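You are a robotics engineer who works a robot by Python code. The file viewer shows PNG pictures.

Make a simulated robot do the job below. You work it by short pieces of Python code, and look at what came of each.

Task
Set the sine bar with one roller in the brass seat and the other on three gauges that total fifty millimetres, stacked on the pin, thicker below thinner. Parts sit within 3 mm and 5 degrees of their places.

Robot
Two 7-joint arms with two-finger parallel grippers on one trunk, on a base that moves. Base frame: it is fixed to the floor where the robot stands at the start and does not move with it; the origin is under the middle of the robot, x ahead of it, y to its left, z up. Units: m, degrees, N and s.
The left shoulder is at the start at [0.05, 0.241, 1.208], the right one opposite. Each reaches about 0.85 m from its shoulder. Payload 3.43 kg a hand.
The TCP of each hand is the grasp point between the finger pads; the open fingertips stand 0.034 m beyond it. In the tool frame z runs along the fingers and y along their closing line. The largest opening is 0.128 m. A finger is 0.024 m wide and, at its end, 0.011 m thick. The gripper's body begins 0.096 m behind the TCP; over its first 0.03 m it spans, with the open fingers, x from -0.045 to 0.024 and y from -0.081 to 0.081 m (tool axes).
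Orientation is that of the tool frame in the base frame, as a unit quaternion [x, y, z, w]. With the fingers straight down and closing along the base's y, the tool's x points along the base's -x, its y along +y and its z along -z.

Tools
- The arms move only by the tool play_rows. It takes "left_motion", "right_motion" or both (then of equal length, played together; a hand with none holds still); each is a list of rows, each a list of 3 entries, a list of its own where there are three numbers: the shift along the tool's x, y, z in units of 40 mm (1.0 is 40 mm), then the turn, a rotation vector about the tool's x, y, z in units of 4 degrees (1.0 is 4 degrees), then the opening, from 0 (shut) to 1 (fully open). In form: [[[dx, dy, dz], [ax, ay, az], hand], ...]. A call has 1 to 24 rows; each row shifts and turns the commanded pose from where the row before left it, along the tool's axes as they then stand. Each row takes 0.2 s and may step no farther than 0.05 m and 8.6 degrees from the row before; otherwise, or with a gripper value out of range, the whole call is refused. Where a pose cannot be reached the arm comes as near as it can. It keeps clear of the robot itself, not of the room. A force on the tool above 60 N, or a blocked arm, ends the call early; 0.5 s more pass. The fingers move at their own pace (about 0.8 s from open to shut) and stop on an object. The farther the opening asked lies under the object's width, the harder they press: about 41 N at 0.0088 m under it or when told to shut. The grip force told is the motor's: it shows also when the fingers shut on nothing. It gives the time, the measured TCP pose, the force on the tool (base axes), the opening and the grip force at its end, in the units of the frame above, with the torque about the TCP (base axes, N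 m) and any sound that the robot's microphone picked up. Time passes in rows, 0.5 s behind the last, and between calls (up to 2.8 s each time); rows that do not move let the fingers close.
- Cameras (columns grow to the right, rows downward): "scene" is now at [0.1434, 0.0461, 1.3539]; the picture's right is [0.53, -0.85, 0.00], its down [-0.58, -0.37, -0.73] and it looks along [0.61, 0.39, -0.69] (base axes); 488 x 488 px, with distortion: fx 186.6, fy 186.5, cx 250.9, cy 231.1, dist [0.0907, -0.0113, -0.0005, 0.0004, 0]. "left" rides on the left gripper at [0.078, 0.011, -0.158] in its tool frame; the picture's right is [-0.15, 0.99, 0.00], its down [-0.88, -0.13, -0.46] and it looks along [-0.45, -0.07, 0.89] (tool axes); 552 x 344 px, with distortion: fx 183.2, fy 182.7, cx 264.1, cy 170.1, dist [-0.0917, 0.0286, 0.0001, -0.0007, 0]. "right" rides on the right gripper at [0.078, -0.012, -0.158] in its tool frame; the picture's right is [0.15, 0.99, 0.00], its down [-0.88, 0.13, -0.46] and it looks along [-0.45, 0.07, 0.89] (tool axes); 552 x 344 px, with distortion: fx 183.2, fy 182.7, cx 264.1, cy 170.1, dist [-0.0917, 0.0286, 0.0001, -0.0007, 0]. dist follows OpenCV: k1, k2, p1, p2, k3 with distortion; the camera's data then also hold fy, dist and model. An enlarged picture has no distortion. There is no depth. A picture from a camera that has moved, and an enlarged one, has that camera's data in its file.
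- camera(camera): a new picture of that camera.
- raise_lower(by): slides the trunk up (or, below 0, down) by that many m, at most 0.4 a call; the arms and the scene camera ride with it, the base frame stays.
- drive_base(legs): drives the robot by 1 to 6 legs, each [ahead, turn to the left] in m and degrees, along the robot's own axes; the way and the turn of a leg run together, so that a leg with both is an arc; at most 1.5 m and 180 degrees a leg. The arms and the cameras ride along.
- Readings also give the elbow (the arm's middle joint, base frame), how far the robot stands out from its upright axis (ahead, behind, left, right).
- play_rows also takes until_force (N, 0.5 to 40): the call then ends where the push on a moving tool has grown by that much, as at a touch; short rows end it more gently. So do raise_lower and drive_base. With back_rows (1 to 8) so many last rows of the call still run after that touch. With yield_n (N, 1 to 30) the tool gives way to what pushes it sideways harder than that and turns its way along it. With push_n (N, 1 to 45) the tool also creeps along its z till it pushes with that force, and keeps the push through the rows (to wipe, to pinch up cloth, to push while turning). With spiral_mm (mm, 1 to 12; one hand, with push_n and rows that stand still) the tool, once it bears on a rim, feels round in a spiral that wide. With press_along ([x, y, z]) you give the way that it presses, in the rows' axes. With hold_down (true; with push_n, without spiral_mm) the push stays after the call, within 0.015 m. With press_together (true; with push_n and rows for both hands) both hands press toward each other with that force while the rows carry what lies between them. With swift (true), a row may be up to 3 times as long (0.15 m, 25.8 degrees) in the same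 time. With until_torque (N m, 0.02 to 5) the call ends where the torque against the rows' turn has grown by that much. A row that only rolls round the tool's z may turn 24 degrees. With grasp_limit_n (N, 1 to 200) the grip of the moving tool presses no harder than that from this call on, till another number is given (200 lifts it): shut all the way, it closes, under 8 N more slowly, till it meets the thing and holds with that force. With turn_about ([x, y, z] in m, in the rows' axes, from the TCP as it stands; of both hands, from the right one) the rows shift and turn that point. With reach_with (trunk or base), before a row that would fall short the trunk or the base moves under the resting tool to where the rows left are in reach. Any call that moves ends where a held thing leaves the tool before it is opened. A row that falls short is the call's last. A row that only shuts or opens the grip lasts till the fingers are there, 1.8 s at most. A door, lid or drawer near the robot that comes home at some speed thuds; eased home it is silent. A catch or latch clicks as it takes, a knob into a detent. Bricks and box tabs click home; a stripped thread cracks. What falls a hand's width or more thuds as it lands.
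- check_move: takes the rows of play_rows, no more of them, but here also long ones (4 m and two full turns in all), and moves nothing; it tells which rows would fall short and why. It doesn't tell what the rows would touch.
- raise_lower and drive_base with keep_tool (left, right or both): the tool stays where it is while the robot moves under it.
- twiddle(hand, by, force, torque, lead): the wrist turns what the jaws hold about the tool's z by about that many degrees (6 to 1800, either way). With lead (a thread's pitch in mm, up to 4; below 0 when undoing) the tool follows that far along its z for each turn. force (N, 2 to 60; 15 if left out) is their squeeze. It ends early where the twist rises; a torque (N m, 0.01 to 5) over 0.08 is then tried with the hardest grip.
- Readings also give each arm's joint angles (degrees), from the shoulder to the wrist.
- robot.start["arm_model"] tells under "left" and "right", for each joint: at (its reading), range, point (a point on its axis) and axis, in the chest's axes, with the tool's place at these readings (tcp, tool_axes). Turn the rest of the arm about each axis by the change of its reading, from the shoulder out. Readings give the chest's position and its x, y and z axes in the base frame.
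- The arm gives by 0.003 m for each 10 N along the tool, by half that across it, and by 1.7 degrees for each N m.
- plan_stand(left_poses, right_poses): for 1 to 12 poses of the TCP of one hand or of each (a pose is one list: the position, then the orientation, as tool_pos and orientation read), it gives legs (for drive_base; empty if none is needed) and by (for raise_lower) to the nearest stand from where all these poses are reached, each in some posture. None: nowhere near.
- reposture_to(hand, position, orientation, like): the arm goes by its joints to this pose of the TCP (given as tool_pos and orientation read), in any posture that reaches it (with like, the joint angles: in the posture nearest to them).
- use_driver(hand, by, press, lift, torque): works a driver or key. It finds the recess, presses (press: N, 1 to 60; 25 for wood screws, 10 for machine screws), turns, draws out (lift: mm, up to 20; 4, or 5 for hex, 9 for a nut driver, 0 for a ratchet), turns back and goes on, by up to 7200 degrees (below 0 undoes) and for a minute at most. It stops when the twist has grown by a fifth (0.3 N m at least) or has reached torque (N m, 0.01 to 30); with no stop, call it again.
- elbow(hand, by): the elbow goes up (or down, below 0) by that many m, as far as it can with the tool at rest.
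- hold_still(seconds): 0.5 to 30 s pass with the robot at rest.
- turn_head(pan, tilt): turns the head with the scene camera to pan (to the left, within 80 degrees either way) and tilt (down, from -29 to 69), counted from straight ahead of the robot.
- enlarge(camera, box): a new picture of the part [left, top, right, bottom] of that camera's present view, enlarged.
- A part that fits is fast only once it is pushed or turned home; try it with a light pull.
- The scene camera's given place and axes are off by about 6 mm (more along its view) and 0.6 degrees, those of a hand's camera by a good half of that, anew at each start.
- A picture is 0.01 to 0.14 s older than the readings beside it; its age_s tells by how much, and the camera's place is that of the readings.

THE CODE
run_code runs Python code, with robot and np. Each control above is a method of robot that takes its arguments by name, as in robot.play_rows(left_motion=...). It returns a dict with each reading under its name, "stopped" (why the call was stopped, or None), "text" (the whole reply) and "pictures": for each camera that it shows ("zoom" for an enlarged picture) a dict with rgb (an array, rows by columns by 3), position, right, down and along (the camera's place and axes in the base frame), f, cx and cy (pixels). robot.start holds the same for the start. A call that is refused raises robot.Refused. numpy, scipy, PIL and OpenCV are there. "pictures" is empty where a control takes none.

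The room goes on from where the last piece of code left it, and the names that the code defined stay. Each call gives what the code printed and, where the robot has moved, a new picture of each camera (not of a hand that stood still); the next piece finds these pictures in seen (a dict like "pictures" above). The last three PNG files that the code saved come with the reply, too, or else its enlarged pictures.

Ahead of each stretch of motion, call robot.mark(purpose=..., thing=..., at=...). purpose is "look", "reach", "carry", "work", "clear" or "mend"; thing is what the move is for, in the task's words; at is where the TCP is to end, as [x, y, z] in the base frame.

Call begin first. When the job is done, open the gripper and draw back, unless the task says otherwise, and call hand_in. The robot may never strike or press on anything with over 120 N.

Request:
begin()

```text
The code runs in /workdir/runs/start0.
time: 0.0
left_tool_pos: [0.244, 0.2822, 1.2259]
left_orientation: [0.0, 1.0, -0.001, 0.0]
left_wrist_force: [0.2, -0.3, 0.4]
left_wrist_torque: [0.01, -0.01, -0.04]
left_grip_width: 0.1279
left_grasp_force: 0.1
left_joint angles: [13.7, 129.1, 27.6, 124.1, -34.2, 96.8, -137.0]
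left_elbow: [0.0165, 0.4742, 1.4112]
right_tool_pos: [0.3703, 0.0453, 1.1413]
right_orientation: [0.0, 1.0, 0.0, 0.0]
right_wrist_force: [0.8, 0.0, 0.1]
right_wrist_torque: [-0.04, 0.0, 0.05]
right_grip_width: 0.1279
right_grasp_force: 0.1
right_joint angles: [104.3, 3.6, -74.5, 89.4, -75.4, 106.0, -90.1]
right_elbow: [0.3501, -0.2408, 1.2912]
trunk travel left (down, up): [-0.379, 0.022]
robot x, y, heading: [-0.0002, -0.0025, -0.0]
stands out: [0.421, 0.28, 0.55, 0.299]
chest position: [0.0011, 0.0013, 1.2082]
chest axes: [[1.0, 0.0, 0.0], [0.0, 1.0, 0.0], [0.0, 0.0, 1.0]]
head pan, tilt: [32.2, 43.5]
at 0 s; pictures: scene, right, left
```

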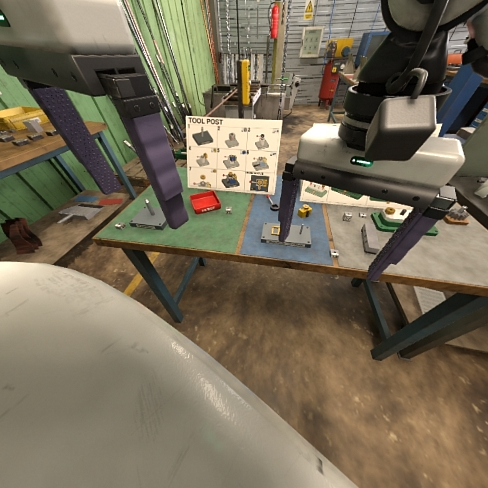

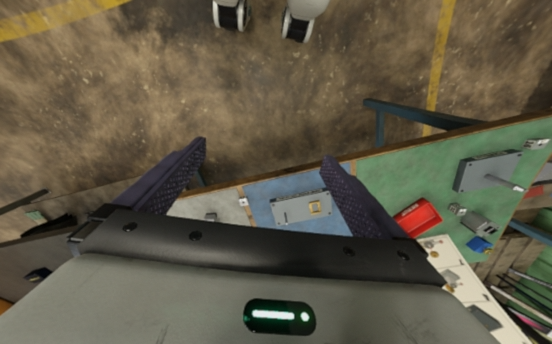

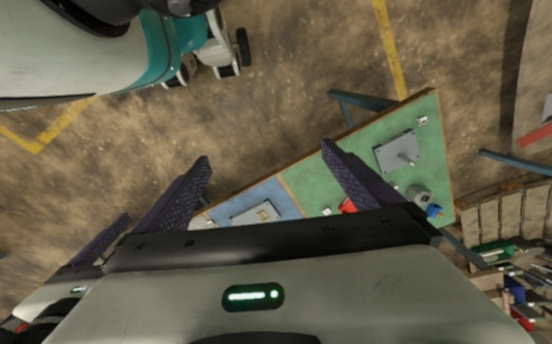

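```python
from PIL import Image
import cv2
print(robot.start.keys())
print(robot.start['arm_model'])
r=robot.enlarge(camera='scene',box=[230,170,350,290])
print(r.keys()); print({k:v for k,v in r['pictures']['zoom'].items() if k!='rgb'}, r['pictures']['zoom']['rgb'].shape)
Image.fromarray(r['pictures']['zoom']['rgb']).save('a.png')
r=robot.enlarge(camera='scene',box=[90,100,300,310])
Image.fromarray(r['pictures']['zoom']['rgb']).save('b.png')
r=robot.enlarge(camera='scene',box=[290,130,480,320])
Image.fromarray(r['pictures']['zoom']['rgb']).save('c.png')
```

```text
dict_keys(['stopped', 'text', 'time', 'left_tool_pos', 'left_orientation', 'left_wrist_force', 'left_wrist_torque', 'left_grip_width', 'left_grasp_force', 'left_joint angles', 'left_elbow', 'right_tool_pos', 'right_orientation', 'right_wrist_force', 'right_wrist_torque', 'right_grip_width', 'right_grasp_force', 'right_joint angles', 'right_elbow', 'trunk travel left (down, up)', 'robot x, y, heading', 'stands out', 'chest position', 'chest axes', 'head pan, tilt', 'pictures', 'arm_model'])
{'left': {'at': [13.68, 129.13, 27.61, 124.07, -34.21, 96.85, -137.02], 'range': [[-66.0, 170.0], [-23.0, 147.0], [-147.0, 147.0], [2.0, 144.0], [-164.0, 164.0], [-115.0, 115.0], [-172.0, 172.0]], 'point': [[0.05, 0.1767, 0.0], [0.05, 0.2411, 0.0], [0.0361, 0.3133, 0.057], [0.0192, 0.4758, 0.2013], [0.0952, 0.4204, 0.2292], [0.2434, 0.2823, 0.2535], [0.2434, 0.2823, 0.1985]], 'axis': [[0.0, -1.0, 0.0], [0.9716, 0.0, 0.2366], [0.1493, -0.7757, -0.6132], [0.6129, 0.5593, -0.5582], [-0.7264, 0.6768, -0.1194], [0.6817, 0.7316, 0.0], [-0.0001, 0.0001, 1.0]], 'slides': [False, False, False, False, False, False, False], 'tcp': [0.2434, 0.2823, 0.0175], 'tool_axes': [[-1.0, -0.0001, -0.0001], [-0.0001, 1.0, -0.0001], [0.0001, -0.0001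, -1.0]]}, 'right': {'at': [104.26, 3.56, -74.5, 89.43, -75.36, 105.99, -90.12], 'range': [[-66.0, 170.0], [-23.0, 147.0], [-147.0, 147.0], [2.0, 144.0], [-164.0, 164.0], [-115.0, 115.0], [-172.0, 172.0]], 'point': [[0.05, -0.1768, 0.0], [0.05, -0.2412, 0.0], [0.14, -0.2469, 0.0229], [0.3497, -0.2412, 0.0817], [0.3692, -0.1503, 0.113], [0.3696, 0.0457, 0.1694], [0.3696, 0.0458, 0.1144]], 'axis': [[0.0, -1.0, 0.0], [0.2463, 0.0, -0.9692], [0.9673, -0.0621, 0.2458], [-0.2534, -0.2666, 0.9299], [0.0018, 0.9611, 0.2761], [-1.0, 0.0019, -0.0002], [0.0002, 0.0006, -1.0]], 'slides': [False, False, False, False, False, False, False], 'tcp': [0.3696, 0.0459, -0.0666], 'tool_axes': [[-1.0, -0.0002, -0.0002], [-0.0002, 1.0, 0.0006], [0.0002, 0.0006, -1.0]]}}
dict_keys(['stopped', 'text', '4.10 times; it has an f, cx and cy of its own', 'pictures'])
{'position': array([0.1434, 0.0461, 1.3539]), 'right': array([ 0.5322, -0.8466,  0.    ]), 'down': array([-0.5829, -0.3664, -0.7253]), 'along': array([ 0.614 ,  0.386 , -0.6885]), 'f': 765.6, 'cx': 88.3, 'cy': 248.2, 'age_s': 0.032} (488, 488, 3)
at 0 s; pictures: a.png, b.png, c.png
```

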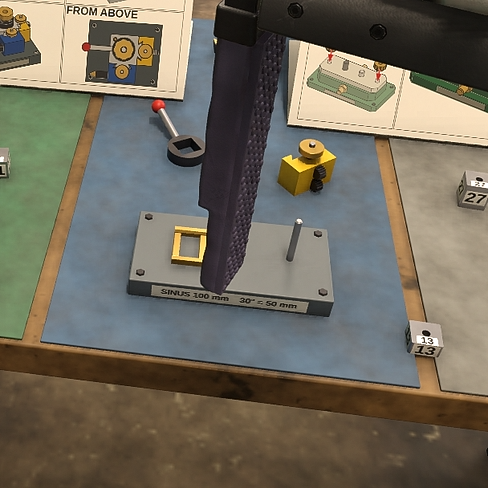

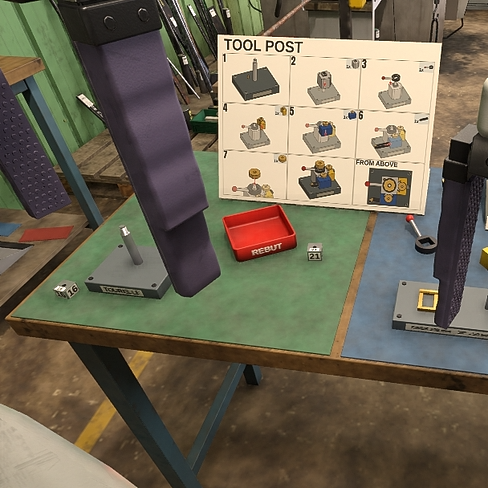

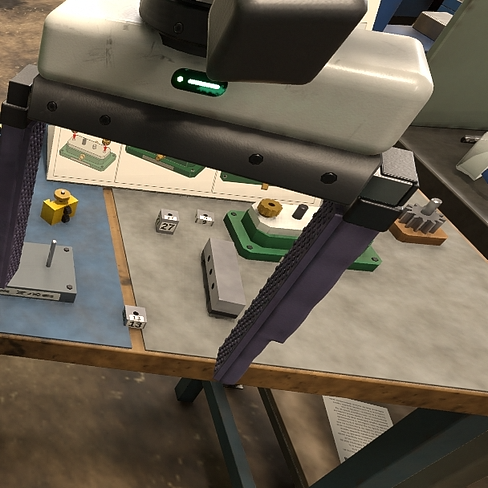

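```python
Z={}
def zoom(cam,box,name=None):
    r=robot.enlarge(camera=cam,box=box)
    p=r['pictures']['zoom']
    if name:
        Z[name]=p
    return p
def save(ps,fn,scale=1):
    ims=[p['rgb'] if isinstance(p,dict) else p for p in ps]
    h=max(i.shape[0] for i in ims)
    ims=[np.pad(i,((0,h-i.shape[0]),(0,0),(0,0))) for i in ims]
    im=np.hstack(ims)
    if scale!=1: im=cv2.resize(im,None,fx=scale,fy=scale,interpolation=cv2.INTER_CUBIC)
    Image.fromarray(im).save(fn)
save([zoom('scene',[100,206,140,246],'s16'),zoom('scene',[208,190,248,230],'s21')],'a.png')
save([zoom('scene',[335,195,375,235],'s27'),zoom('scene',[315,233,355,273],'s13')],'b.png')
save([zoom('scene',[345,212,395,262],'sbar'),zoom('scene',[255,205,315,265],'sfix')],'c.png')
```

```text
at 0 s; pictures: a.png, b.png, c.png
```

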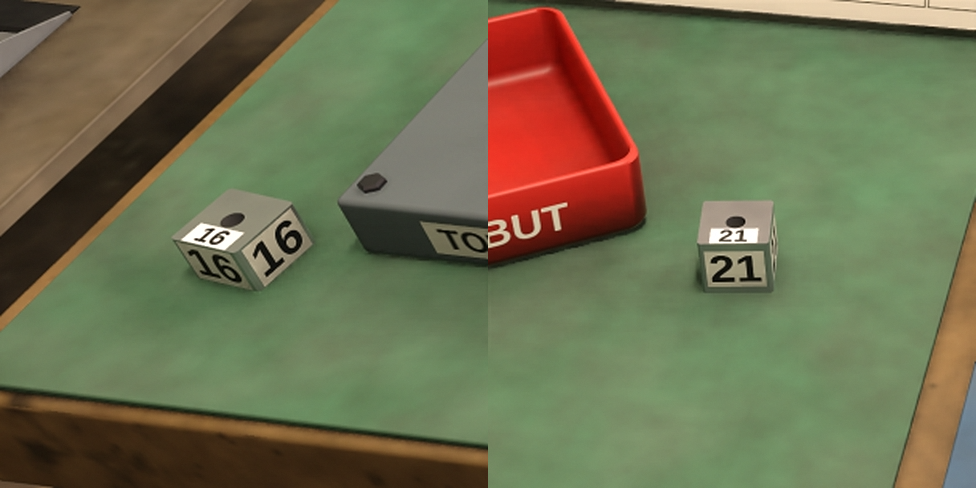

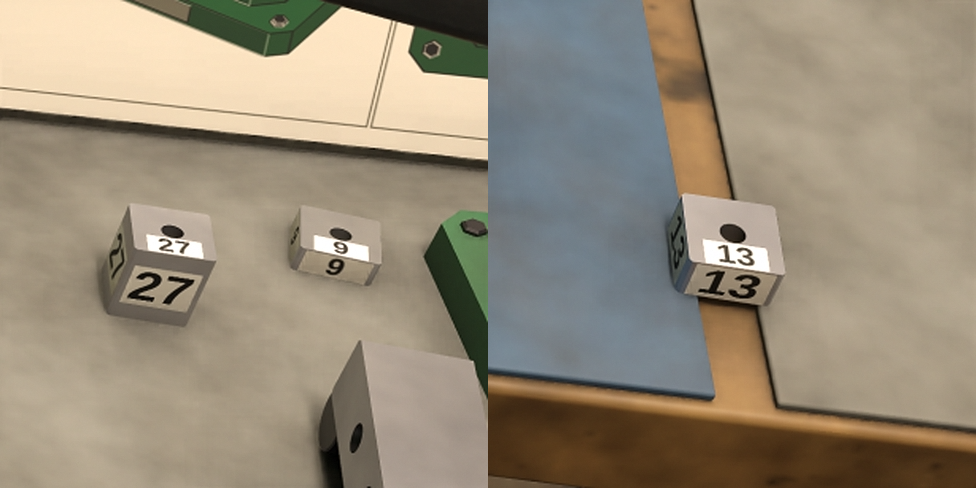

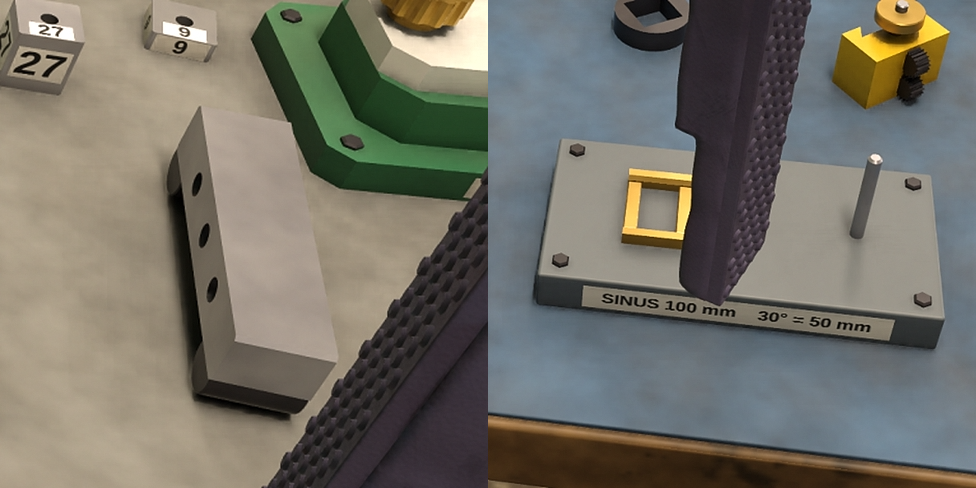

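```python
save([zoom('right',[262,180,342,235],'rfix'),zoom('right',[224,188,264,216],'r13')],'a.png')
save([zoom('left',[222,190,292,235],'lfix'),zoom('left',[400,106,445,134],'l16')],'b.png')
save([zoom('left',[305,196,350,224],'l21'),zoom('right',[505,128,550,156],'r16')],'c.png')
for k in Z: print(k,Z[k]['rgb'].shape,Z[k]['f'],Z[k]['cx'],Z[k]['cy'],Z[k]['position'],Z[k]['along'])
```

```text
s16 (488, 488, 3) 2343.7 1823.6 305.4 [0.1434 0.0461 1.3539] [ 0.614   0.386  -0.6885]
s21 (488, 488, 3) 2285.2 523.1 501.0 [0.1434 0.0461 1.3539] [ 0.614   0.386  -0.6885]
s27 (488, 488, 3) 2325.4 -1015.7 440.2 [0.1434 0.0461 1.3539] [ 0.614   0.386  -0.6885]
s13 (488, 488, 3) 2311.8 -775.7 -23.8 [0.1434 0.0461 1.3539] [ 0.614   0.386  -0.6885]
sbar (488, 488, 3) 1863.2 -902.4 186.3 [0.1434 0.0461 1.3539] [ 0.614   0.386  -0.6885]
sfix (488, 488, 3) 1520.5 -30.9 212.4 [0.1434 0.0461 1.3539] [ 0.614   0.386  -0.6885]
rfix (347, 552, 3) 1114.9 38.4 -60.5 [0.2915 0.033  1.2995] [ 0.4494  0.0678 -0.8907]
r13 (347, 552, 3) 2223.0 521.7 -217.7 [0.2915 0.033  1.2995] [ 0.4494  0.0678 -0.8907]
lfix (347, 552, 3) 1376.1 330.1 -150.0 [0.1669 0.2939 1.3842] [ 0.4514 -0.0676 -0.8898]
l16 (347, 552, 3) 1937.1 -1511.1 740.5 [0.1669 0.2939 1.3842] [ 0.4514 -0.0676 -0.8898]
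l21 (347, 552, 3) 2142.6 -481.2 -304.3 [0.1669 0.2939 1.3842] [ 0.4514 -0.0676 -0.8898]
r16 (347, 552, 3) 2076.0 -2874.3 514.8 [0.2915 0.033  1.2995] [ 0.4494  0.0678 -0.8907]
at 0 s; pictures: a.png, b.png, c.png
```

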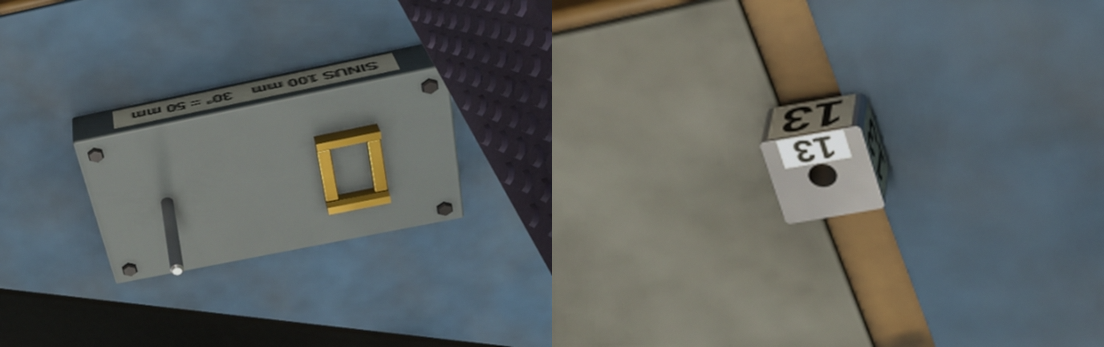

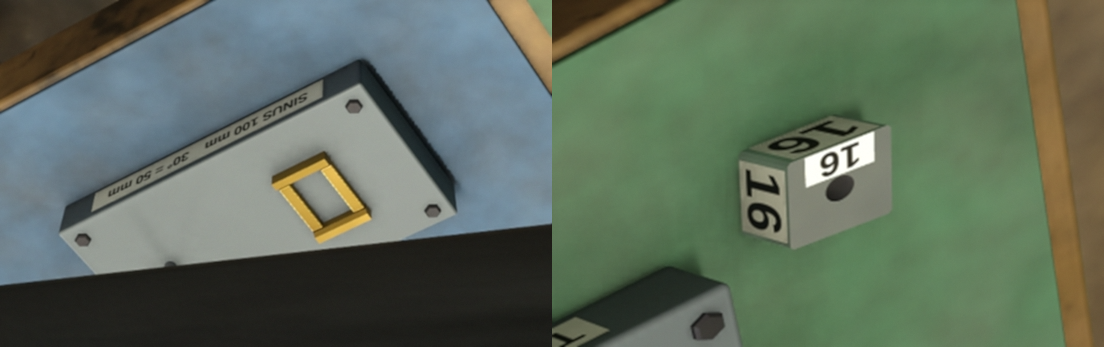

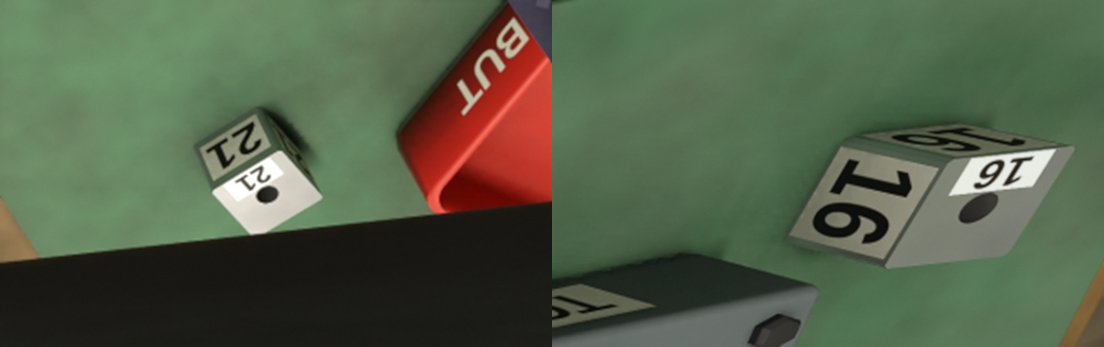

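```python
np.set_printoptions(precision=4,suppress=True,linewidth=150)
def ray(p,u,v):
    if 'dist' in p and p.get('dist') is not None:
        K=np.array([[p['f'],0,p['cx']],[0,p.get('fy',p['f']),p['cy']],[0,0,1]])
        x,y=cv2.undistortPoints(np.array([[[u,v]]],float),K,np.array(p['dist'],float))[0,0]
    else:
        x=(u-p['cx'])/p['f'];y=(v-p['cy'])/p['f']
    d=x*np.array(p['right'])+y*np.array(p['down'])+np.array(p['along'])
    return np.array(p['position'],float),d/np.linalg.norm(d)
def tri(obs):
    A=np.zeros((3,3));b=np.zeros(3);rs=[]
    for p,u,v in obs:
        if isinstance(p,str):p=Z[p]
        o,d=ray(p,u,v);M=np.eye(3)-np.outer(d,d);A+=M;b+=M@o;rs.append((o,M))
    x=np.linalg.solve(A,b)
    return x,np.array([np.linalg.norm(M@(x-o)) for o,M in rs])*1000
def onz(p,u,v,z):
    if isinstance(p,str):p=Z[p]
    o,d=ray(p,u,v);return o+d*(z-o[2])/d[2]
def proj(p,X):
    if isinstance(p,str):p=Z[p]
    X=np.atleast_2d(X)-np.array(p['position'])
    c=np.stack([X@np.array(p['right']),X@np.array(p['down']),X@np.array(p['along'])],1)
    if 'dist' in p and p.get('dist') is not None:
        K=np.array([[p['f'],0,p['cx']],[0,p.get('fy',p['f']),p['cy']],[0,0,1]])
        return cv2.projectPoints(c,np.zeros(3),np.zeros(3),K,np.array(p['dist'],float))[0][:,0]
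    return np.stack([c[:,0]/c[:,2]*p['f']+p['cx'],c[:,1]/c[:,2]*p['f']+p['cy']],1)
print('boltFL',tri([('sfix',560-488,260),('rfix',430,86),('lfix',353,106)]))
print('boltBL',tri([('sfix',577-488,149),('rfix',445,209),('lfix',433,211)]))
print('boltFR',tri([('sfix',923-488,299),('rfix',96,155),('lfix',83,240)]))
print('boltBR',tri([('sfix',913-488,183),('rfix',129,270)]))
print('pintop',tri([('sfix',875.5-488,158),('rfix',177,270)]))
print('pinbot',tri([('sfix',857-488,235),('rfix',167,203),('lfix',171,267)]))
print('13',tri([('s13',732.5-488,233),('r13',822-552,175)]))
print('16',tri([('s16',232,219),('l16',840-552,187),('r16',978-552,208)]))
print('21',tri([('s21',735-488,222),('l21',267,195)]))
print({k:v for k,v in robot.start['pictures']['scene'].items() if k!='rgb'})
```

```text
boltFL (array([0.5444, 0.2472, 0.8954]), array([5.0899, 3.8694, 2.0951]))
boltBL (array([0.6104, 0.2754, 0.895 ]), array([5.4137, 3.8176, 2.3789]))
boltFR (array([0.6051, 0.1099, 0.8934]), array([5.8651, 4.7831, 2.4971]))
boltBR (array([0.6402, 0.1302, 0.9247]), array([4.5282, 4.5282]))
pintop (array([0.6052, 0.1406, 0.9597]), array([4.3835, 4.3835]))
pinbot (array([0.6287, 0.1474, 0.8919]), array([5.3046, 4.2925, 2.0689]))
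13 (array([0.5741, 0.027 , 0.9313]), array([3.5781, 3.5781]))
16 (array([0.3288, 0.7163, 0.8978]), array([3.1883, 1.7972, 1.8957]))
21 (array([0.6063, 0.4461, 0.9024]), array([3.117, 3.117]))
{'position': array([0.1434, 0.0461, 1.3539]), 'right': array([ 0.5322, -0.8466,  0.    ]), 'down': array([-0.5829, -0.3664, -0.7253]), 'along': array([ 0.614 ,  0.386 , -0.6885]), 'f': 186.6, 'cx': 250.9, 'cy': 231.1, 'fy': 186.5, 'dist': array([ 0.0907, -0.0113, -0.0005,  0.0004,  0.    ]), 'model': 'radial', 'age_s': 0.032}
at 0 s; pictures: none, as the robot has not moved
```

```python
zt=0.875
def pr(n,p,pts,z):
    P=np.array([onz(p,u,v,z) for u,v in pts]);print(n);print(P)
    if len(P)>1:
        D=np.roll(P,-1,0)-P
        print(' len',np.linalg.norm(D,axis=1)*1000,' ang',np.degrees(np.arctan2(D[:,1],D[:,0])),' c',P.mean(0))
    return P
pr('plate r','rfix',[(74,141),(118,283),(463,216),(446,66)],0.892)
pr('plate s','sfix',[(943-488,319),(932-488,175),(561-488,139),(535-488,275)],0.892)
pr('seat r','rfix',[(315,141),(329,213),(390,202),(380,128)],0.898)
pr('13 r','r13',[(761-552,140),(786-552,224),(885-552,207),(861-552,124)],zt+0.013)
pr('13 s','s13',[(682-488,194),(775-488,205),(785-488,275),(688-488,262)],zt+0.013)
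pr('16 l','l16',[(787-552,163),(791-552,249),(892-552,211),(891-552,124)],zt+0.016)
pr('16 s','s16',[(172,238),(234,188),(292,203),(234,256)],zt+0.016)
pr('21 l','l21',[(211,190),(254,238),(323,197),(281,148)],zt+0.021)
pr('21 s','s21',[(700-488,201),(774-488,201),(771-488,245),(696-488,245)],zt+0.021)
pr('bar','sbar',[(200,106),(291,123),(336,362),(235,342)],zt+0.035)
pr('edge','s16',[(0,388),(487,445)],zt)
pr('edge','s13',[(0,385),(487,440)],zt)
# whole views
save([zoom('scene',[330,190,411,271],'sbar2'),zoom('scene',[100,170,181,251],'sleft')],'a.png')
save([zoom('left',[360,100,460,230],'lleft'),zoom('right',[440,135,552,260],'rleft')],'b.png')
save([zoom('right',[170,180,262,237],'rbar'),zoom('scene',[180,165,261,246],'smid')],'c.png')
```

```text
plate r
[[0.5959 0.095  0.892 ]
 [0.6772 0.13   0.892 ]
 [0.6122 0.2829 0.892 ]
 [0.5323 0.2488 0.892 ]]
 len [ 88.4813 166.1581  86.852  166.4724]  ang [  23.3004  113.027  -156.8965  -67.5335]  c [0.6044 0.1892 0.892 ]
plate s
[[0.6077 0.1022 0.892 ]
 [0.6906 0.136  0.892 ]
 [0.623  0.2905 0.892 ]
 [0.5403 0.2567 0.892 ]]
 len [ 89.5709 168.6647  89.3421 168.589 ]  ang [  22.2121  113.6465 -157.7429  -66.4307]  c [0.6154 0.1964 0.892 ]
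seat r
[[0.5757 0.2003 0.898 ]
 [0.6148 0.2173 0.898 ]
 [0.6044 0.2434 0.898 ]
 [0.5646 0.2269 0.898 ]]
 len [42.6479 28.0378 43.0823 28.864 ]  ang [  23.5677  111.7916 -157.5446  -67.311 ]  c [0.5899 0.222  0.898 ]
13 r
[[0.5994 0.0077 0.888 ]
 [0.6223 0.0154 0.888 ]
 [0.6141 0.0375 0.888 ]
 [0.5917 0.0296 0.888 ]]
 len [24.1383 23.587  23.7165 23.246 ]  ang [  18.6246  110.3791 -160.5738  -70.6407]  c [0.6069 0.0225 0.888 ]
13 s
[[0.625  0.0439 0.888 ]
 [0.6342 0.0219 0.888 ]
 [0.6113 0.0138 0.888 ]
 [0.6023 0.0362 0.888 ]]
 len [23.7934 24.3136 24.0605 23.9173]  ang [ -67.1641 -160.514   111.8496   18.7977]  c [0.6182 0.0289 0.888 ]
16 l
[[0.3215 0.7086 0.891 ]
 [0.3439 0.7151 0.891 ]
 [0.3376 0.7377 0.891 ]
 [0.3154 0.7314 0.891 ]]
 len [23.3421 23.4213 23.0985 23.6427]  ang [  16.1898  105.4205 -164.3483  -75.1653]  c [0.3296 0.7232 0.891 ]
16 s
[[0.3207 0.7347 0.891 ]
 [0.3437 0.7407 0.891 ]
 [0.349  0.7193 0.891 ]
 [0.3258 0.7116 0.891 ]]
 len [23.7922 21.9607 24.3741 23.5974]  ang [  14.5796  -76.2035 -161.5997  102.5693]  c [0.3348 0.7266 0.891 ]
21 l
[[0.6036 0.4319 0.896 ]
 [0.6237 0.4444 0.896 ]
 [0.611  0.4641 0.896 ]
 [0.5911 0.4518 0.896 ]]
 len [23.621  23.4384 23.4847 23.5438]  ang [  31.915   122.6582 -148.3455  -57.6774]  c [0.6074 0.448  0.896 ]
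21 s
[[0.6204 0.4701 0.896 ]
 [0.6337 0.4489 0.896 ]
 [0.6135 0.4352 0.896 ]
 [0.6003 0.4561 0.896 ]]
 len [24.9925 24.4882 24.7477 24.4979]  ang [ -57.8452 -145.8524  122.1548   34.7198]  c [0.617  0.4526 0.896 ]
bar
[[ 0.7877 -0.0208  0.91  ]
 [ 0.7951 -0.0501  0.91  ]
 [ 0.6787 -0.0778  0.91  ]
 [ 0.6709 -0.0496  0.91  ]]
 len [ 30.1393 119.6822  29.3012 120.3233]  ang [ -75.7845 -166.6001  105.4871   13.8068]  c [ 0.7331 -0.0496  0.91  ]
edge
[[0.2637 0.7381 0.875 ]
 [0.3239 0.6005 0.875 ]]
 len [150.2407 150.2407]  ang [-66.3784 113.6216]  c [0.2938 0.6693 0.875 ]
edge
[[ 0.5477  0.0679  0.875 ]
 [ 0.5957 -0.04    0.875 ]]
 len [118.0809 118.0809]  ang [-65.9889 114.0111]  c [0.5717 0.0139 0.875 ]
at 0 s; pictures: a.png, b.png, c.png
```

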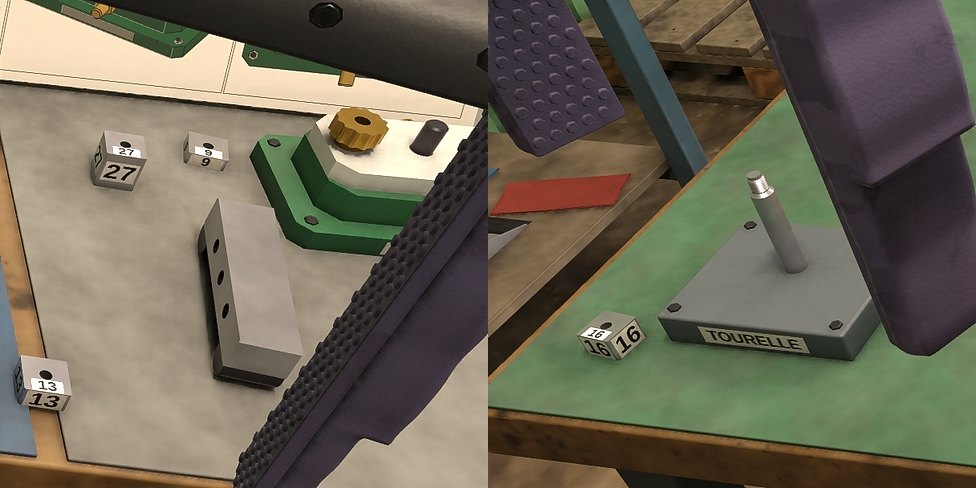

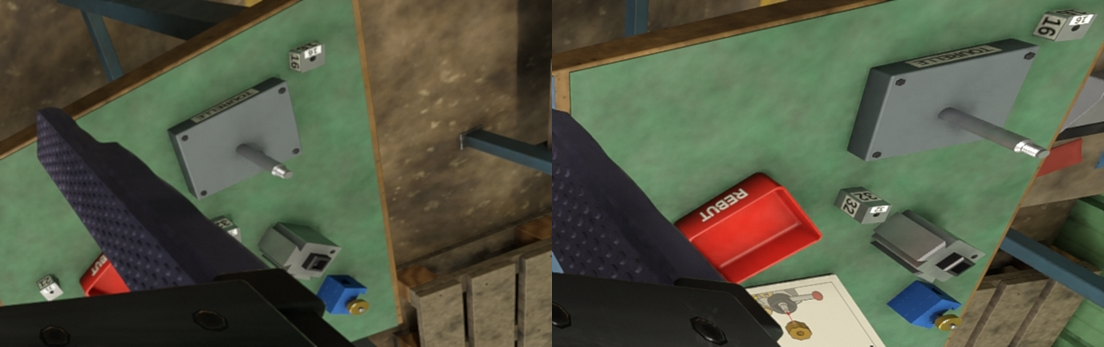

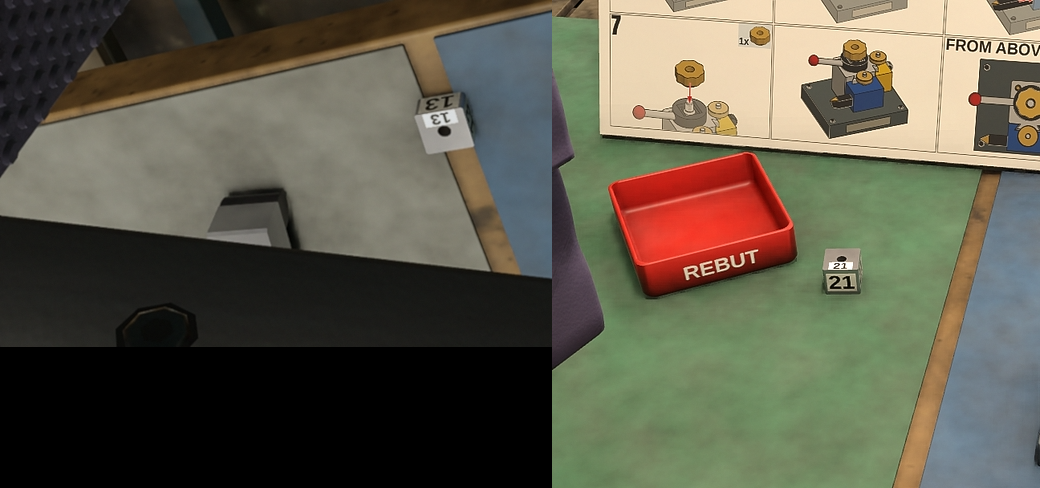

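```python
from scipy.spatial.transform import Rotation as Rot, Slerp
from scipy.optimize import least_squares
R0=np.diag([-1.,1,-1])
def Rz(a):return Rot.from_euler('z',a,degrees=True).as_matrix()
def Ry(a):return Rot.from_euler('y',a,degrees=True).as_matrix()
def Rx(a):return Rot.from_euler('x',a,degrees=True).as_matrix()
def ori(yaw,lean=0):
    # lean>0: wrist leans back toward the camera side (fingers point ahead)
    return Rz(yaw)@Ry(-lean)@R0
def pose7(p,R):return [float(x) for x in p]+[float(x) for x in Rot.from_matrix(R).as_quat()]
print(ori(0,30)[:,2])
LP=[pose7([.609,.448,.915],ori(32)),pose7([.33,.722,.912],ori(15.5)),pose7([.627,.145,.93],ori(23.3)),pose7([.627,.145,1.02],ori(23.3)),pose7([.609,.448,1.03],ori(32))]
RP=[pose7([.61,.025,.912],ori(19)),pose7([.627,.145,.97],ori(23.3)),pose7([.72,-.055,.92],ori(14,30)),pose7([.61,.185,.97],ori(113.3))]
r=robot.plan_stand(left_poses=LP,right_poses=RP);print(r['text'])
AM=robot.start['arm_model']
def fk(side,q,full=False):
    m=AM[side];R=np.eye(3);t=np.zeros(3);pts=[]
    for i in range(7):
        a=np.array(m['axis'][i]);a=a/np.linalg.norm(a);p=np.array(m['point'][i])
        pts.append(R@p+t)
        Ri=Rot.from_rotvec(a*np.radians(q[i]-m['at'][i])).as_matrix()
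        t=R@(p-Ri@p)+t;R=R@Ri
    P=R@np.array(m['tcp'])+t;RR=R@np.array(m['tool_axes']).T
    return (P,RR,pts) if full else (P,RR)
def ik(side,p,R,q0,chest):
    cp,cR=chest;pl=cR.T@(np.array(p)-cp);Rl=cR.T@R
    rg=np.array(AM[side]['range'])
    def f(q):
        P,RR=fk(side,q)
        return np.r_[(P-pl)*1000,Rot.from_matrix(Rl.T@RR).as_rotvec()*200,(q-q0)*0.01]
    s=least_squares(f,np.clip(q0,rg[:,0]+.1,rg[:,1]-.1),bounds=(rg[:,0],rg[:,1]))
    return s.x,np.linalg.norm(s.fun[:6])
L=0.2;th=np.radians(23.4)
ch=(np.array([L/th*np.sin(th),L/th*(1-np.cos(th)),1.208]),Rz(23.4));print(ch[0])
for side,PP in(('left',LP),('right',RP)):
    q=np.array(AM[side]['at'])
    for P in PP:
        q,e=ik(side,P[:3],Rot.from_quat(P[3:]).as_matrix(),q,ch)
        print(side,np.round(q),round(e,2),'elbow',ch[1]@fk(side,q,True)[2][3]+ch[0])
```

```text
[ 0.5    0.    -0.866]
legs: [[0.0, 45.0], [0.2121, 0.0], [0.0, -45.0]]
by: 0.0
[0.1945 0.0403 1.208 ]
left [ -66.  147.   44.   90.  -67.   54. -129.] 29.58 elbow [0.3119 0.5251 1.3037]
left [ -37.  101.   18.   94.  -90.   69. -172.] 35.65 elbow [0.0734 0.5813 1.2469]
left [ -66.  147.   59.  118.  -82.   40. -101.] 151.31 elbow [0.3129 0.5226 1.3083]
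left [ -66.  147.   71.  115.  -76.   52. -102.] 130.62 elbow [0.3129 0.5209 1.3122]
left [ -66.  147.   63.   81.  -68.   79. -130.] 4.88 elbow [0.313  0.5221 1.3093]
right [  81.   48.  -92.  121.  -99.   86. -103.] 0.0 elbow [ 0.6235 -0.2743  1.174 ]
right [  88.   26.  -88.  100.  -92.   92. -106.] 0.0 elbow [ 0.6466 -0.155   1.1975]
right [  78.   70.  -95.  130. -134.   72. -102.] 0.0 elbow [ 0.5595 -0.3754  1.1803]
right [ 104.   17. -107.  107.  -90.   75. -172.] 48.96 elbow [ 0.6348 -0.109   1.2755]
at 0 s; pictures: scene
```

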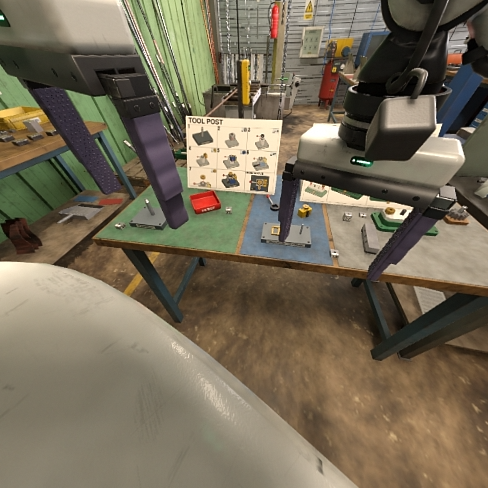

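```python
def iks(side,p,R,chest,n=25,seed=0):
    rg=np.array(AM[side]['range']);rs=np.random.RandomState(seed);out=[]
    for i in range(n):
        q0=rg[:,0]+(rg[:,1]-rg[:,0])*(0.1+0.8*rs.rand(7))
        q,e=ik(side,p,R,q0,chest)
        if e<0.3:
            el=chest[1]@fk(side,q,True)[2][3]+chest[0]
            out.append((min((q-rg[:,0]).min(),(rg[:,1]-q).min()),q,el))
    out.sort(key=lambda t:-t[0]);return out
for side,PP in(('left',LP),('right',RP+[pose7([.61,.185,.97],ori(-66.7)),pose7([.61,.185,.97],ori(-66.7,30)),pose7([.61,.185,.97],ori(-66.7,15)),pose7([.73,-.055,.92],ori(14,-15)),pose7([.73,-.055,.92],ori(14,0))])):
    for P in PP:
        print(side,np.round(P,3))
        for m,q,el in iks(side,P[:3],Rot.from_quat(P[3:]).as_matrix(),ch,n=14)[:4]:print('   ',round(m),np.round(q),el)
```

```text
left [ 0.609  0.448  0.915 -0.276  0.961  0.     0.   ]
    37 [  96.   33. -110.   79.  -82.   74. -128.] [0.3303 0.5297 1.2287]
    23 [  75.   34.  -76.   79. -103.   92. -129.] [0.3197 0.5297 1.1429]
    6 [  57.   26.  -45.   79. -126.  109. -136.] [0.324  0.4912 1.0653]
    0 [  52.   19.  -33.   79.   42. -115.   38.] [0.3308 0.4628 1.0377]
left [ 0.33   0.722  0.912 -0.135  0.991  0.     0.   ]
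    31 [103.   8. 115.  84.  73.  66.  88.] [0.3962 0.4539 1.2671]
    28 [ 95.   5. 107.  84. -98. -73. -94.] [0.4086 0.4438 1.2308]
    20 [ 18.  74. -12.  84.  74. -95. -11.] [0.0698 0.5724 1.1289]
    15 [  70.    3.   79.   84.  -68. -100.  -91.] [0.3964 0.4318 1.1053]
left [ 0.627  0.145  0.93  -0.202  0.979  0.     0.   ]
    22 [  81.   -1.  -87.   77.  -99.   91. -102.] [0.4365 0.3776 1.1622]
    22 [ 81.  -1. -86.  77.  80. -92.  78.] [0.4362 0.3774 1.1597]
    17 [ 105.   -6. -117.   77.  -67.   67. -105.] [0.4392 0.3513 1.2781]
    2 [  59.   -9.  -58.   77. -132.  113. -113.] [0.4142 0.3298 1.0612]
left [ 0.627  0.145  1.02  -0.202  0.979  0.     0.   ]
    19 [ 113.   -4. -110.   77.  -62.   76. -107.] [0.4238 0.3567 1.3217]
    17 [  91.   -2.  -82.   77.  -91.   98. -102.] [0.4402 0.3771 1.2151]
    0 [  75.   -7.  -61.   77.   66. -115.   74.] [0.4397 0.3477 1.1366]
    0 [  75.   -7.  -61.   77.   66. -115.   74.] [0.4397 0.3477 1.1365]
left [ 0.609  0.448  1.03  -0.276  0.961  0.     0.   ]
    28 [ 106.   34. -104.   79.  -76.   87. -129.] [0.3196 0.5291 1.2758]
    10 [  85.   34.  -72.   79.  -97.  105. -128.] [0.3293 0.5309 1.193 ]
    0 [  75.   29.  -53.   79. -111.  115. -130.] [0.3414 0.5137 1.1457]
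    0 [  75.   29.  -53.   79.   69. -115.   50.] [0.3414 0.5136 1.1455]
right [ 0.61   0.025  0.912 -0.165  0.986  0.     0.   ]
    23 [  85.   48.  -96.  121.  -98.   83. -102.] [ 0.6253 -0.2728  1.1871]
    0 [ -59.  147.   40.  121.  -80.   51. -103.] [ 0.6161 -0.2123  1.3326]
    0 [  43.   37.  -47.  121. -118.  115. -113.] [ 0.5749 -0.2492  1.0297]
    0 [  43.   37.  -47.  121.   62. -115.   67.] [ 0.575  -0.2492  1.0299]
right [ 0.627  0.145  0.97  -0.202  0.979  0.     0.   ]
    38 [ 105.   24. -109.  100.  -78.   75. -107.] [ 0.6385 -0.1467  1.278 ]
    17 [  81.   25.  -80.  100.  -97.   98. -106.] [ 0.6441 -0.1528  1.1677]
    0 [  64.   19.  -58.  100. -113.  115. -111.] [ 0.6203 -0.1307  1.0861]
    0 [  64.   19.  -58.  100.   68. -115.   69.] [ 0.6203 -0.1306  1.0863]
right [ 0.72  -0.055  0.92  -0.118  0.959  0.032  0.257]
    14 [  19.   53.  -26.  130. -144.   93. -126.] [ 0.5064 -0.3517  1.0313]
    14 [  57.   70.  -72.  130. -135.   77. -107.] [ 0.5494 -0.3782  1.1451]
    14 [ 17.  50. -22. 130.  34. -95.  51.] [ 0.4993 -0.343   1.0161]
    14 [ 18.  51. -24. 130.  35. -94.  52.] [ 0.503  -0.3476  1.0238]
right [ 0.61   0.185  0.97   0.835 -0.55   0.     0.   ]
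    10 [ 114.   12. -120.   95.  -66.   65.  162.] [ 0.6152 -0.091   1.3252]
    7 [  76.   17.  -74.   95. -102.  103.  165.] [ 0.6351 -0.1078  1.1424]
    1 [  66.   12.  -61.   95.   67. -114.  -18.] [ 0.6169 -0.0936  1.0935]
    0 [  65.   12.  -59.   95.   65. -115.  -19.] [ 0.6135 -0.091   1.087 ]
right [0.61  0.185 0.97  0.55  0.835 0.    0.   ]
    39 [ 105.   16. -108.   95.  -77.   75.  -15.] [ 0.6334 -0.1057  1.2794]
    18 [ 82.  18. -81.  95. -97.  97. -14.] [ 0.6406 -0.1121  1.1704]
    2 [ 132.   -5. -145.   95.  -32.   46.  -38.] [ 0.5418 -0.0326  1.402 ]
    0 [  65.   12.  -59.   95. -115.  115.  -19.] [ 0.6134 -0.0911  1.0868]
right [ 0.61   0.185  0.97   0.531  0.807 -0.142  0.216]
    0 [  88.   -3.  -94.   75.   83. -115.  167.] [ 0.6037 -0.0037  1.1974]
    0 [ 88.  -3. -94.  75. -97. 115. -13.] [ 0.6037 -0.0038  1.1973]
right [ 0.61   0.185  0.97   0.545  0.828 -0.072  0.109]
    10 [ 125.   -9. -137.   86.  -47.   65.  -25.] [ 0.5469 -0.0017  1.3711]
    4 [  87.    7.  -88.   86.   84. -106.  168.] [ 0.6282 -0.0565  1.1919]
    0 [  78.    6.  -77.   86. -106.  115.  -14.] [ 0.6213 -0.0534  1.1482]
    0 [  78.    6.  -77.   86. -106.  115.  -14.] [ 0.6213 -0.0534  1.1482]
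right [ 0.73  -0.055  0.92  -0.121  0.984 -0.016 -0.13 ]
    25 [  89.   50. -100.   86.  -79.   90. -136.] [ 0.6215 -0.2838  1.2022]
    24 [  89.   50.  -99.   86.  -79.   91. -136.] [ 0.6214 -0.2841  1.2007]
    9 [  66.   48.  -66.   86.  -95.  106. -135.] [ 0.6111 -0.2816  1.1279]
    0 [  55.   43.  -48.   86.   74. -115.   43.] [ 0.6015 -0.2664  1.0854]
right [ 0.73  -0.055  0.92  -0.122  0.993  0.     0.   ]
    37 [  95.   58. -105.  103.  -90.   78. -126.] [ 0.6027 -0.3204  1.2175]
    30 [  83.   59.  -91.  103.  -95.   85. -126.] [ 0.5997 -0.3243  1.1863]
    18 [  61.   56.  -62.  103. -105.   97. -128.] [ 0.5904 -0.3196  1.1258]
    3 [  43.   45.  -34.  103. -119.  112. -134.] [ 0.5722 -0.2886  1.0514]
at 0 s; pictures: none, as the robot has not moved
```

```python
robot.mark(purpose='reach',thing='21 mm gauge',at=[0.306,0.396,1.226])
r=robot.drive_base(legs=[[0.2,23.4]])
print(r['text']);S=r
```

```text
time: 1.9
left_tool_pos: [0.3065, 0.3954, 1.2256]
left_orientation: [-0.202, 0.979, -0.001, 0.0]
left_wrist_force: [0.4, 0.4, -0.6]
left_wrist_torque: [0.04, -0.02, 0.02]
left_grip_width: 0.1279
left_grasp_force: 0.0
left_joint angles: [13.7, 129.2, 27.7, 124.0, -34.2, 96.9, -137.0]
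left_elbow: [0.0224, 0.4822, 1.408]
right_tool_pos: [0.516, 0.2284, 1.1417]
right_orientation: [-0.202, 0.979, 0.0, -0.001]
right_wrist_force: [0.2, 0.6, -0.3]
right_wrist_torque: [-0.02, -0.03, 0.0]
right_grip_width: 0.1279
right_grasp_force: 0.0
right_joint angles: [104.3, 3.5, -74.5, 89.4, -75.3, 106.0, -90.0]
right_elbow: [0.611, -0.0416, 1.2903]
trunk travel left (down, up): [-0.379, 0.022]
robot x, y, heading: [0.1937, 0.0368, 23.3]
stands out: [0.421, 0.28, 0.55, 0.299]
chest position: [0.195, 0.0401, 1.2076]
chest axes: [[0.9187, 0.3948, -0.0004], [-0.3948, 0.9187, -0.0002], [0.0003, 0.0003, 1.0]]
head pan, tilt: [32.2, 43.5]
at 2 s; pictures: scene, right, left
```

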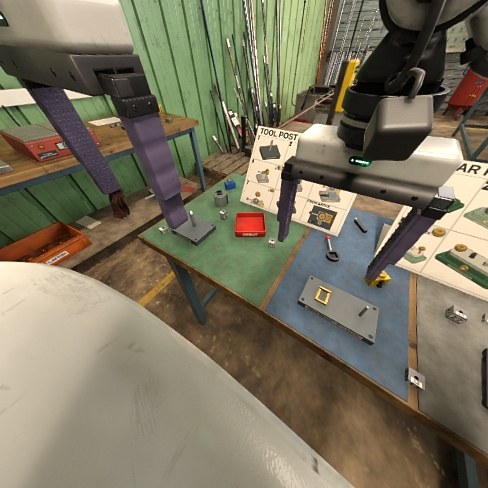

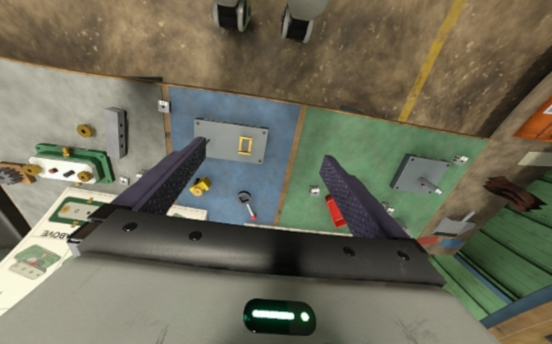

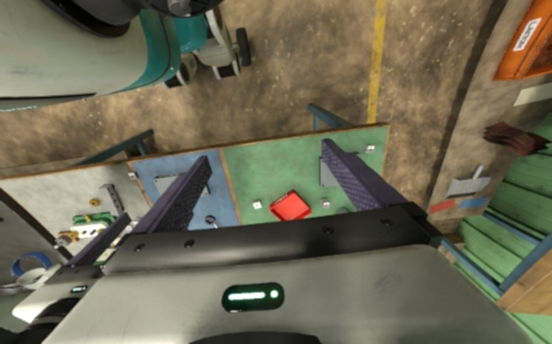

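```python
def zat(cam,X,name,w=None,full=None):
    full=full or robot.camera(camera=cam)['pictures'][cam]
    u,v=proj(full,X)[0]
    H,W=full['rgb'].shape[:2]
    w=w or W/6;h=w*H/W
    l=int(np.clip(u-w/2,0,W-w));t=int(np.clip(v-h/2,0,H-h))
    p=zoom(cam,[l,t,int(l+w),int(t+h)],name);p['cam']=cam;p['stn']=STN
    return p
for k in Z:
    Z[k]['cam']={'s':'scene','l':'left','r':'right'}[k[0]];Z[k]['stn']=0
STN=1
save([zat('scene',[.607,.19,.9],'s1fix',w=92),zat('right',[.607,.19,.9],'r1fix')],'a.png')
save([zat('scene',[.609,.448,.89],'s1_21',w=40),zat('right',[.609,.448,.89],'r1_21',w=46),zat('left',[.609,.448,.89],'l1_21',w=46)],'b.png')
save([zat('scene',[.33,.722,.89],'s1_16',w=40),zat('right',[.33,.722,.89],'r1_16',w=46),zat('left',[.33,.722,.89],'l1_16',w=46)],'c.png')
```

```text
at 2 s; pictures: a.png, b.png, c.png
```

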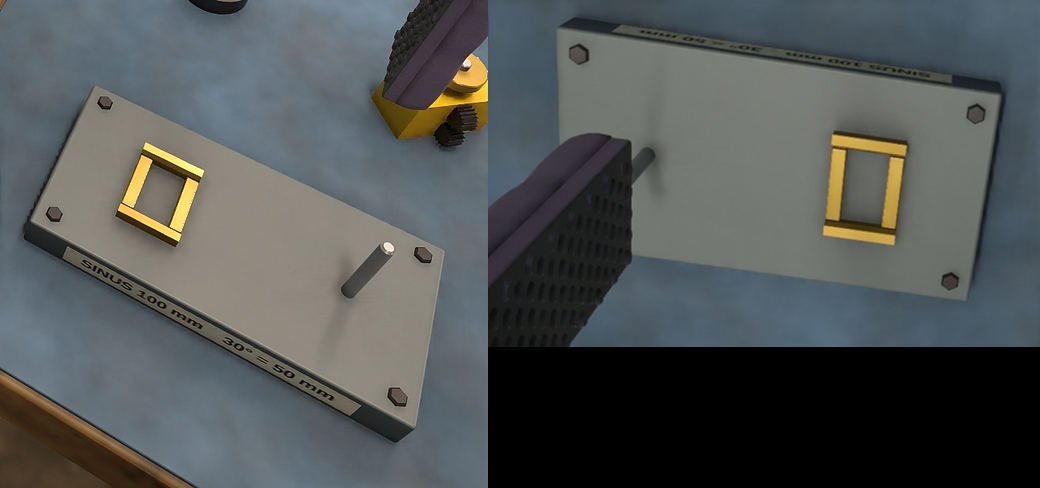

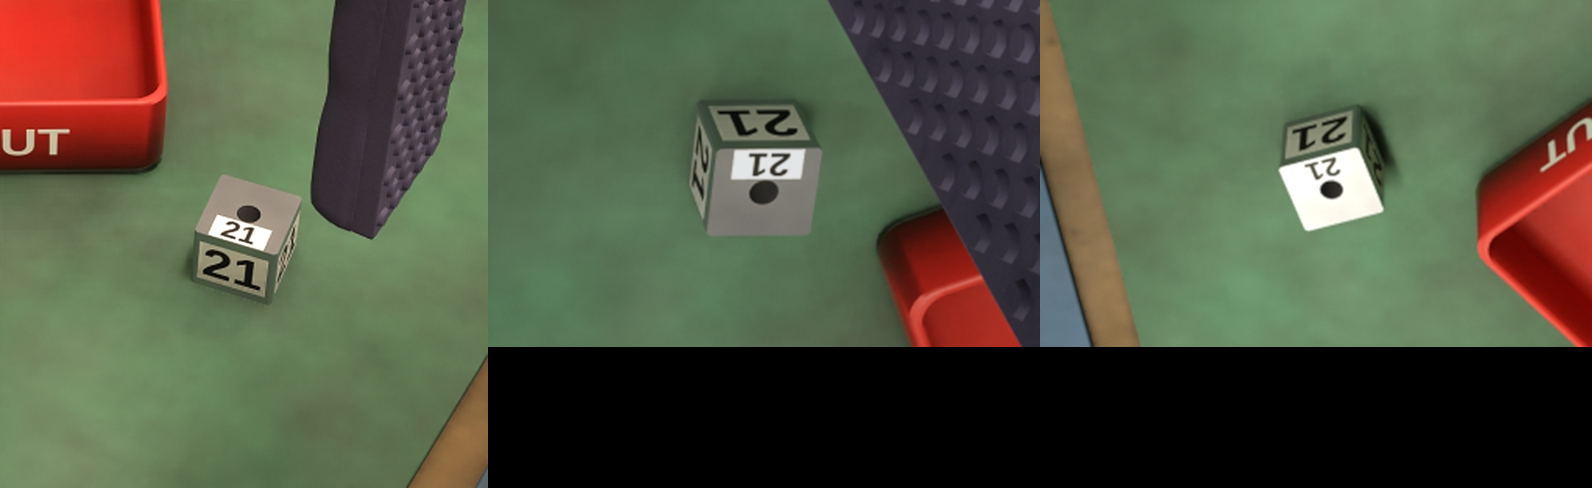

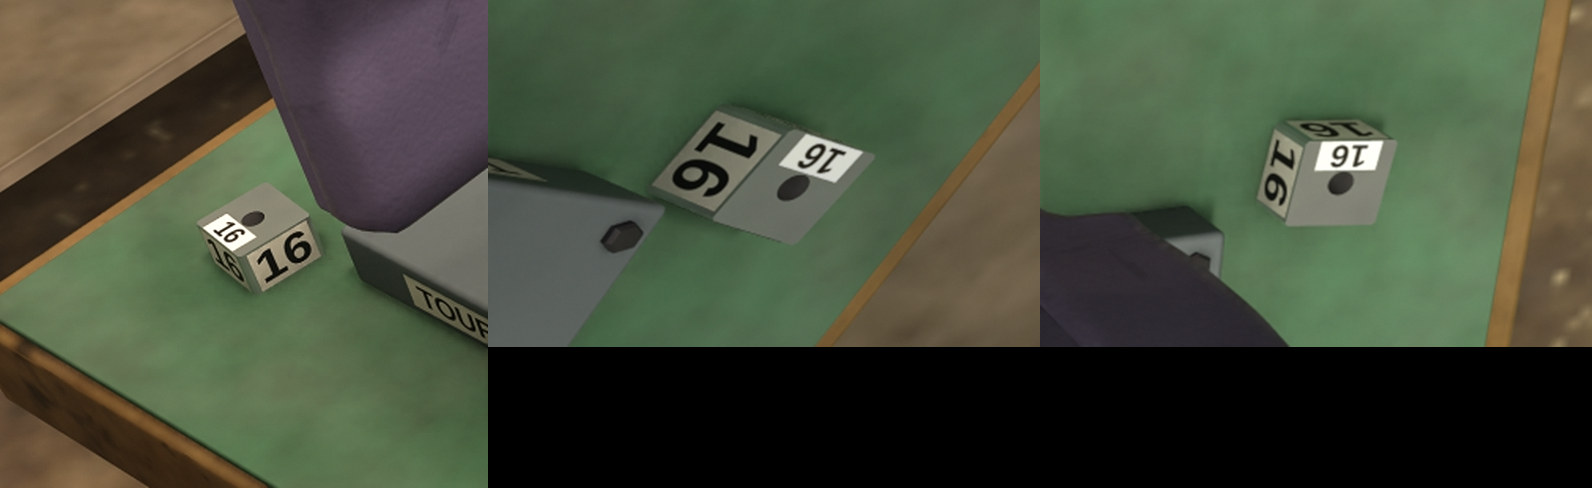

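```python
save([zat('scene',[.61,.025,.888],'s1_13',w=40),zat('right',[.61,.025,.888],'r1_13',w=46),zat('left',[.61,.025,.888],'l1_13',w=46)],'a.png')
save([zat('right',[.725,-.055,.9],'r1_bar',w=100),zat('left',[.725,-.055,.9],'l1_bar',w=70)],'b.png')
save([zat('scene',[.627,.145,.915],'s1_pin',w=30),zat('scene',[.59,.222,.9],'s1_seat',w=36),zat('right',[.59,.222,.9],'r1_seat',w=46)],'c.png')
```

```text
at 2 s; pictures: a.png, b.png, c.png
```

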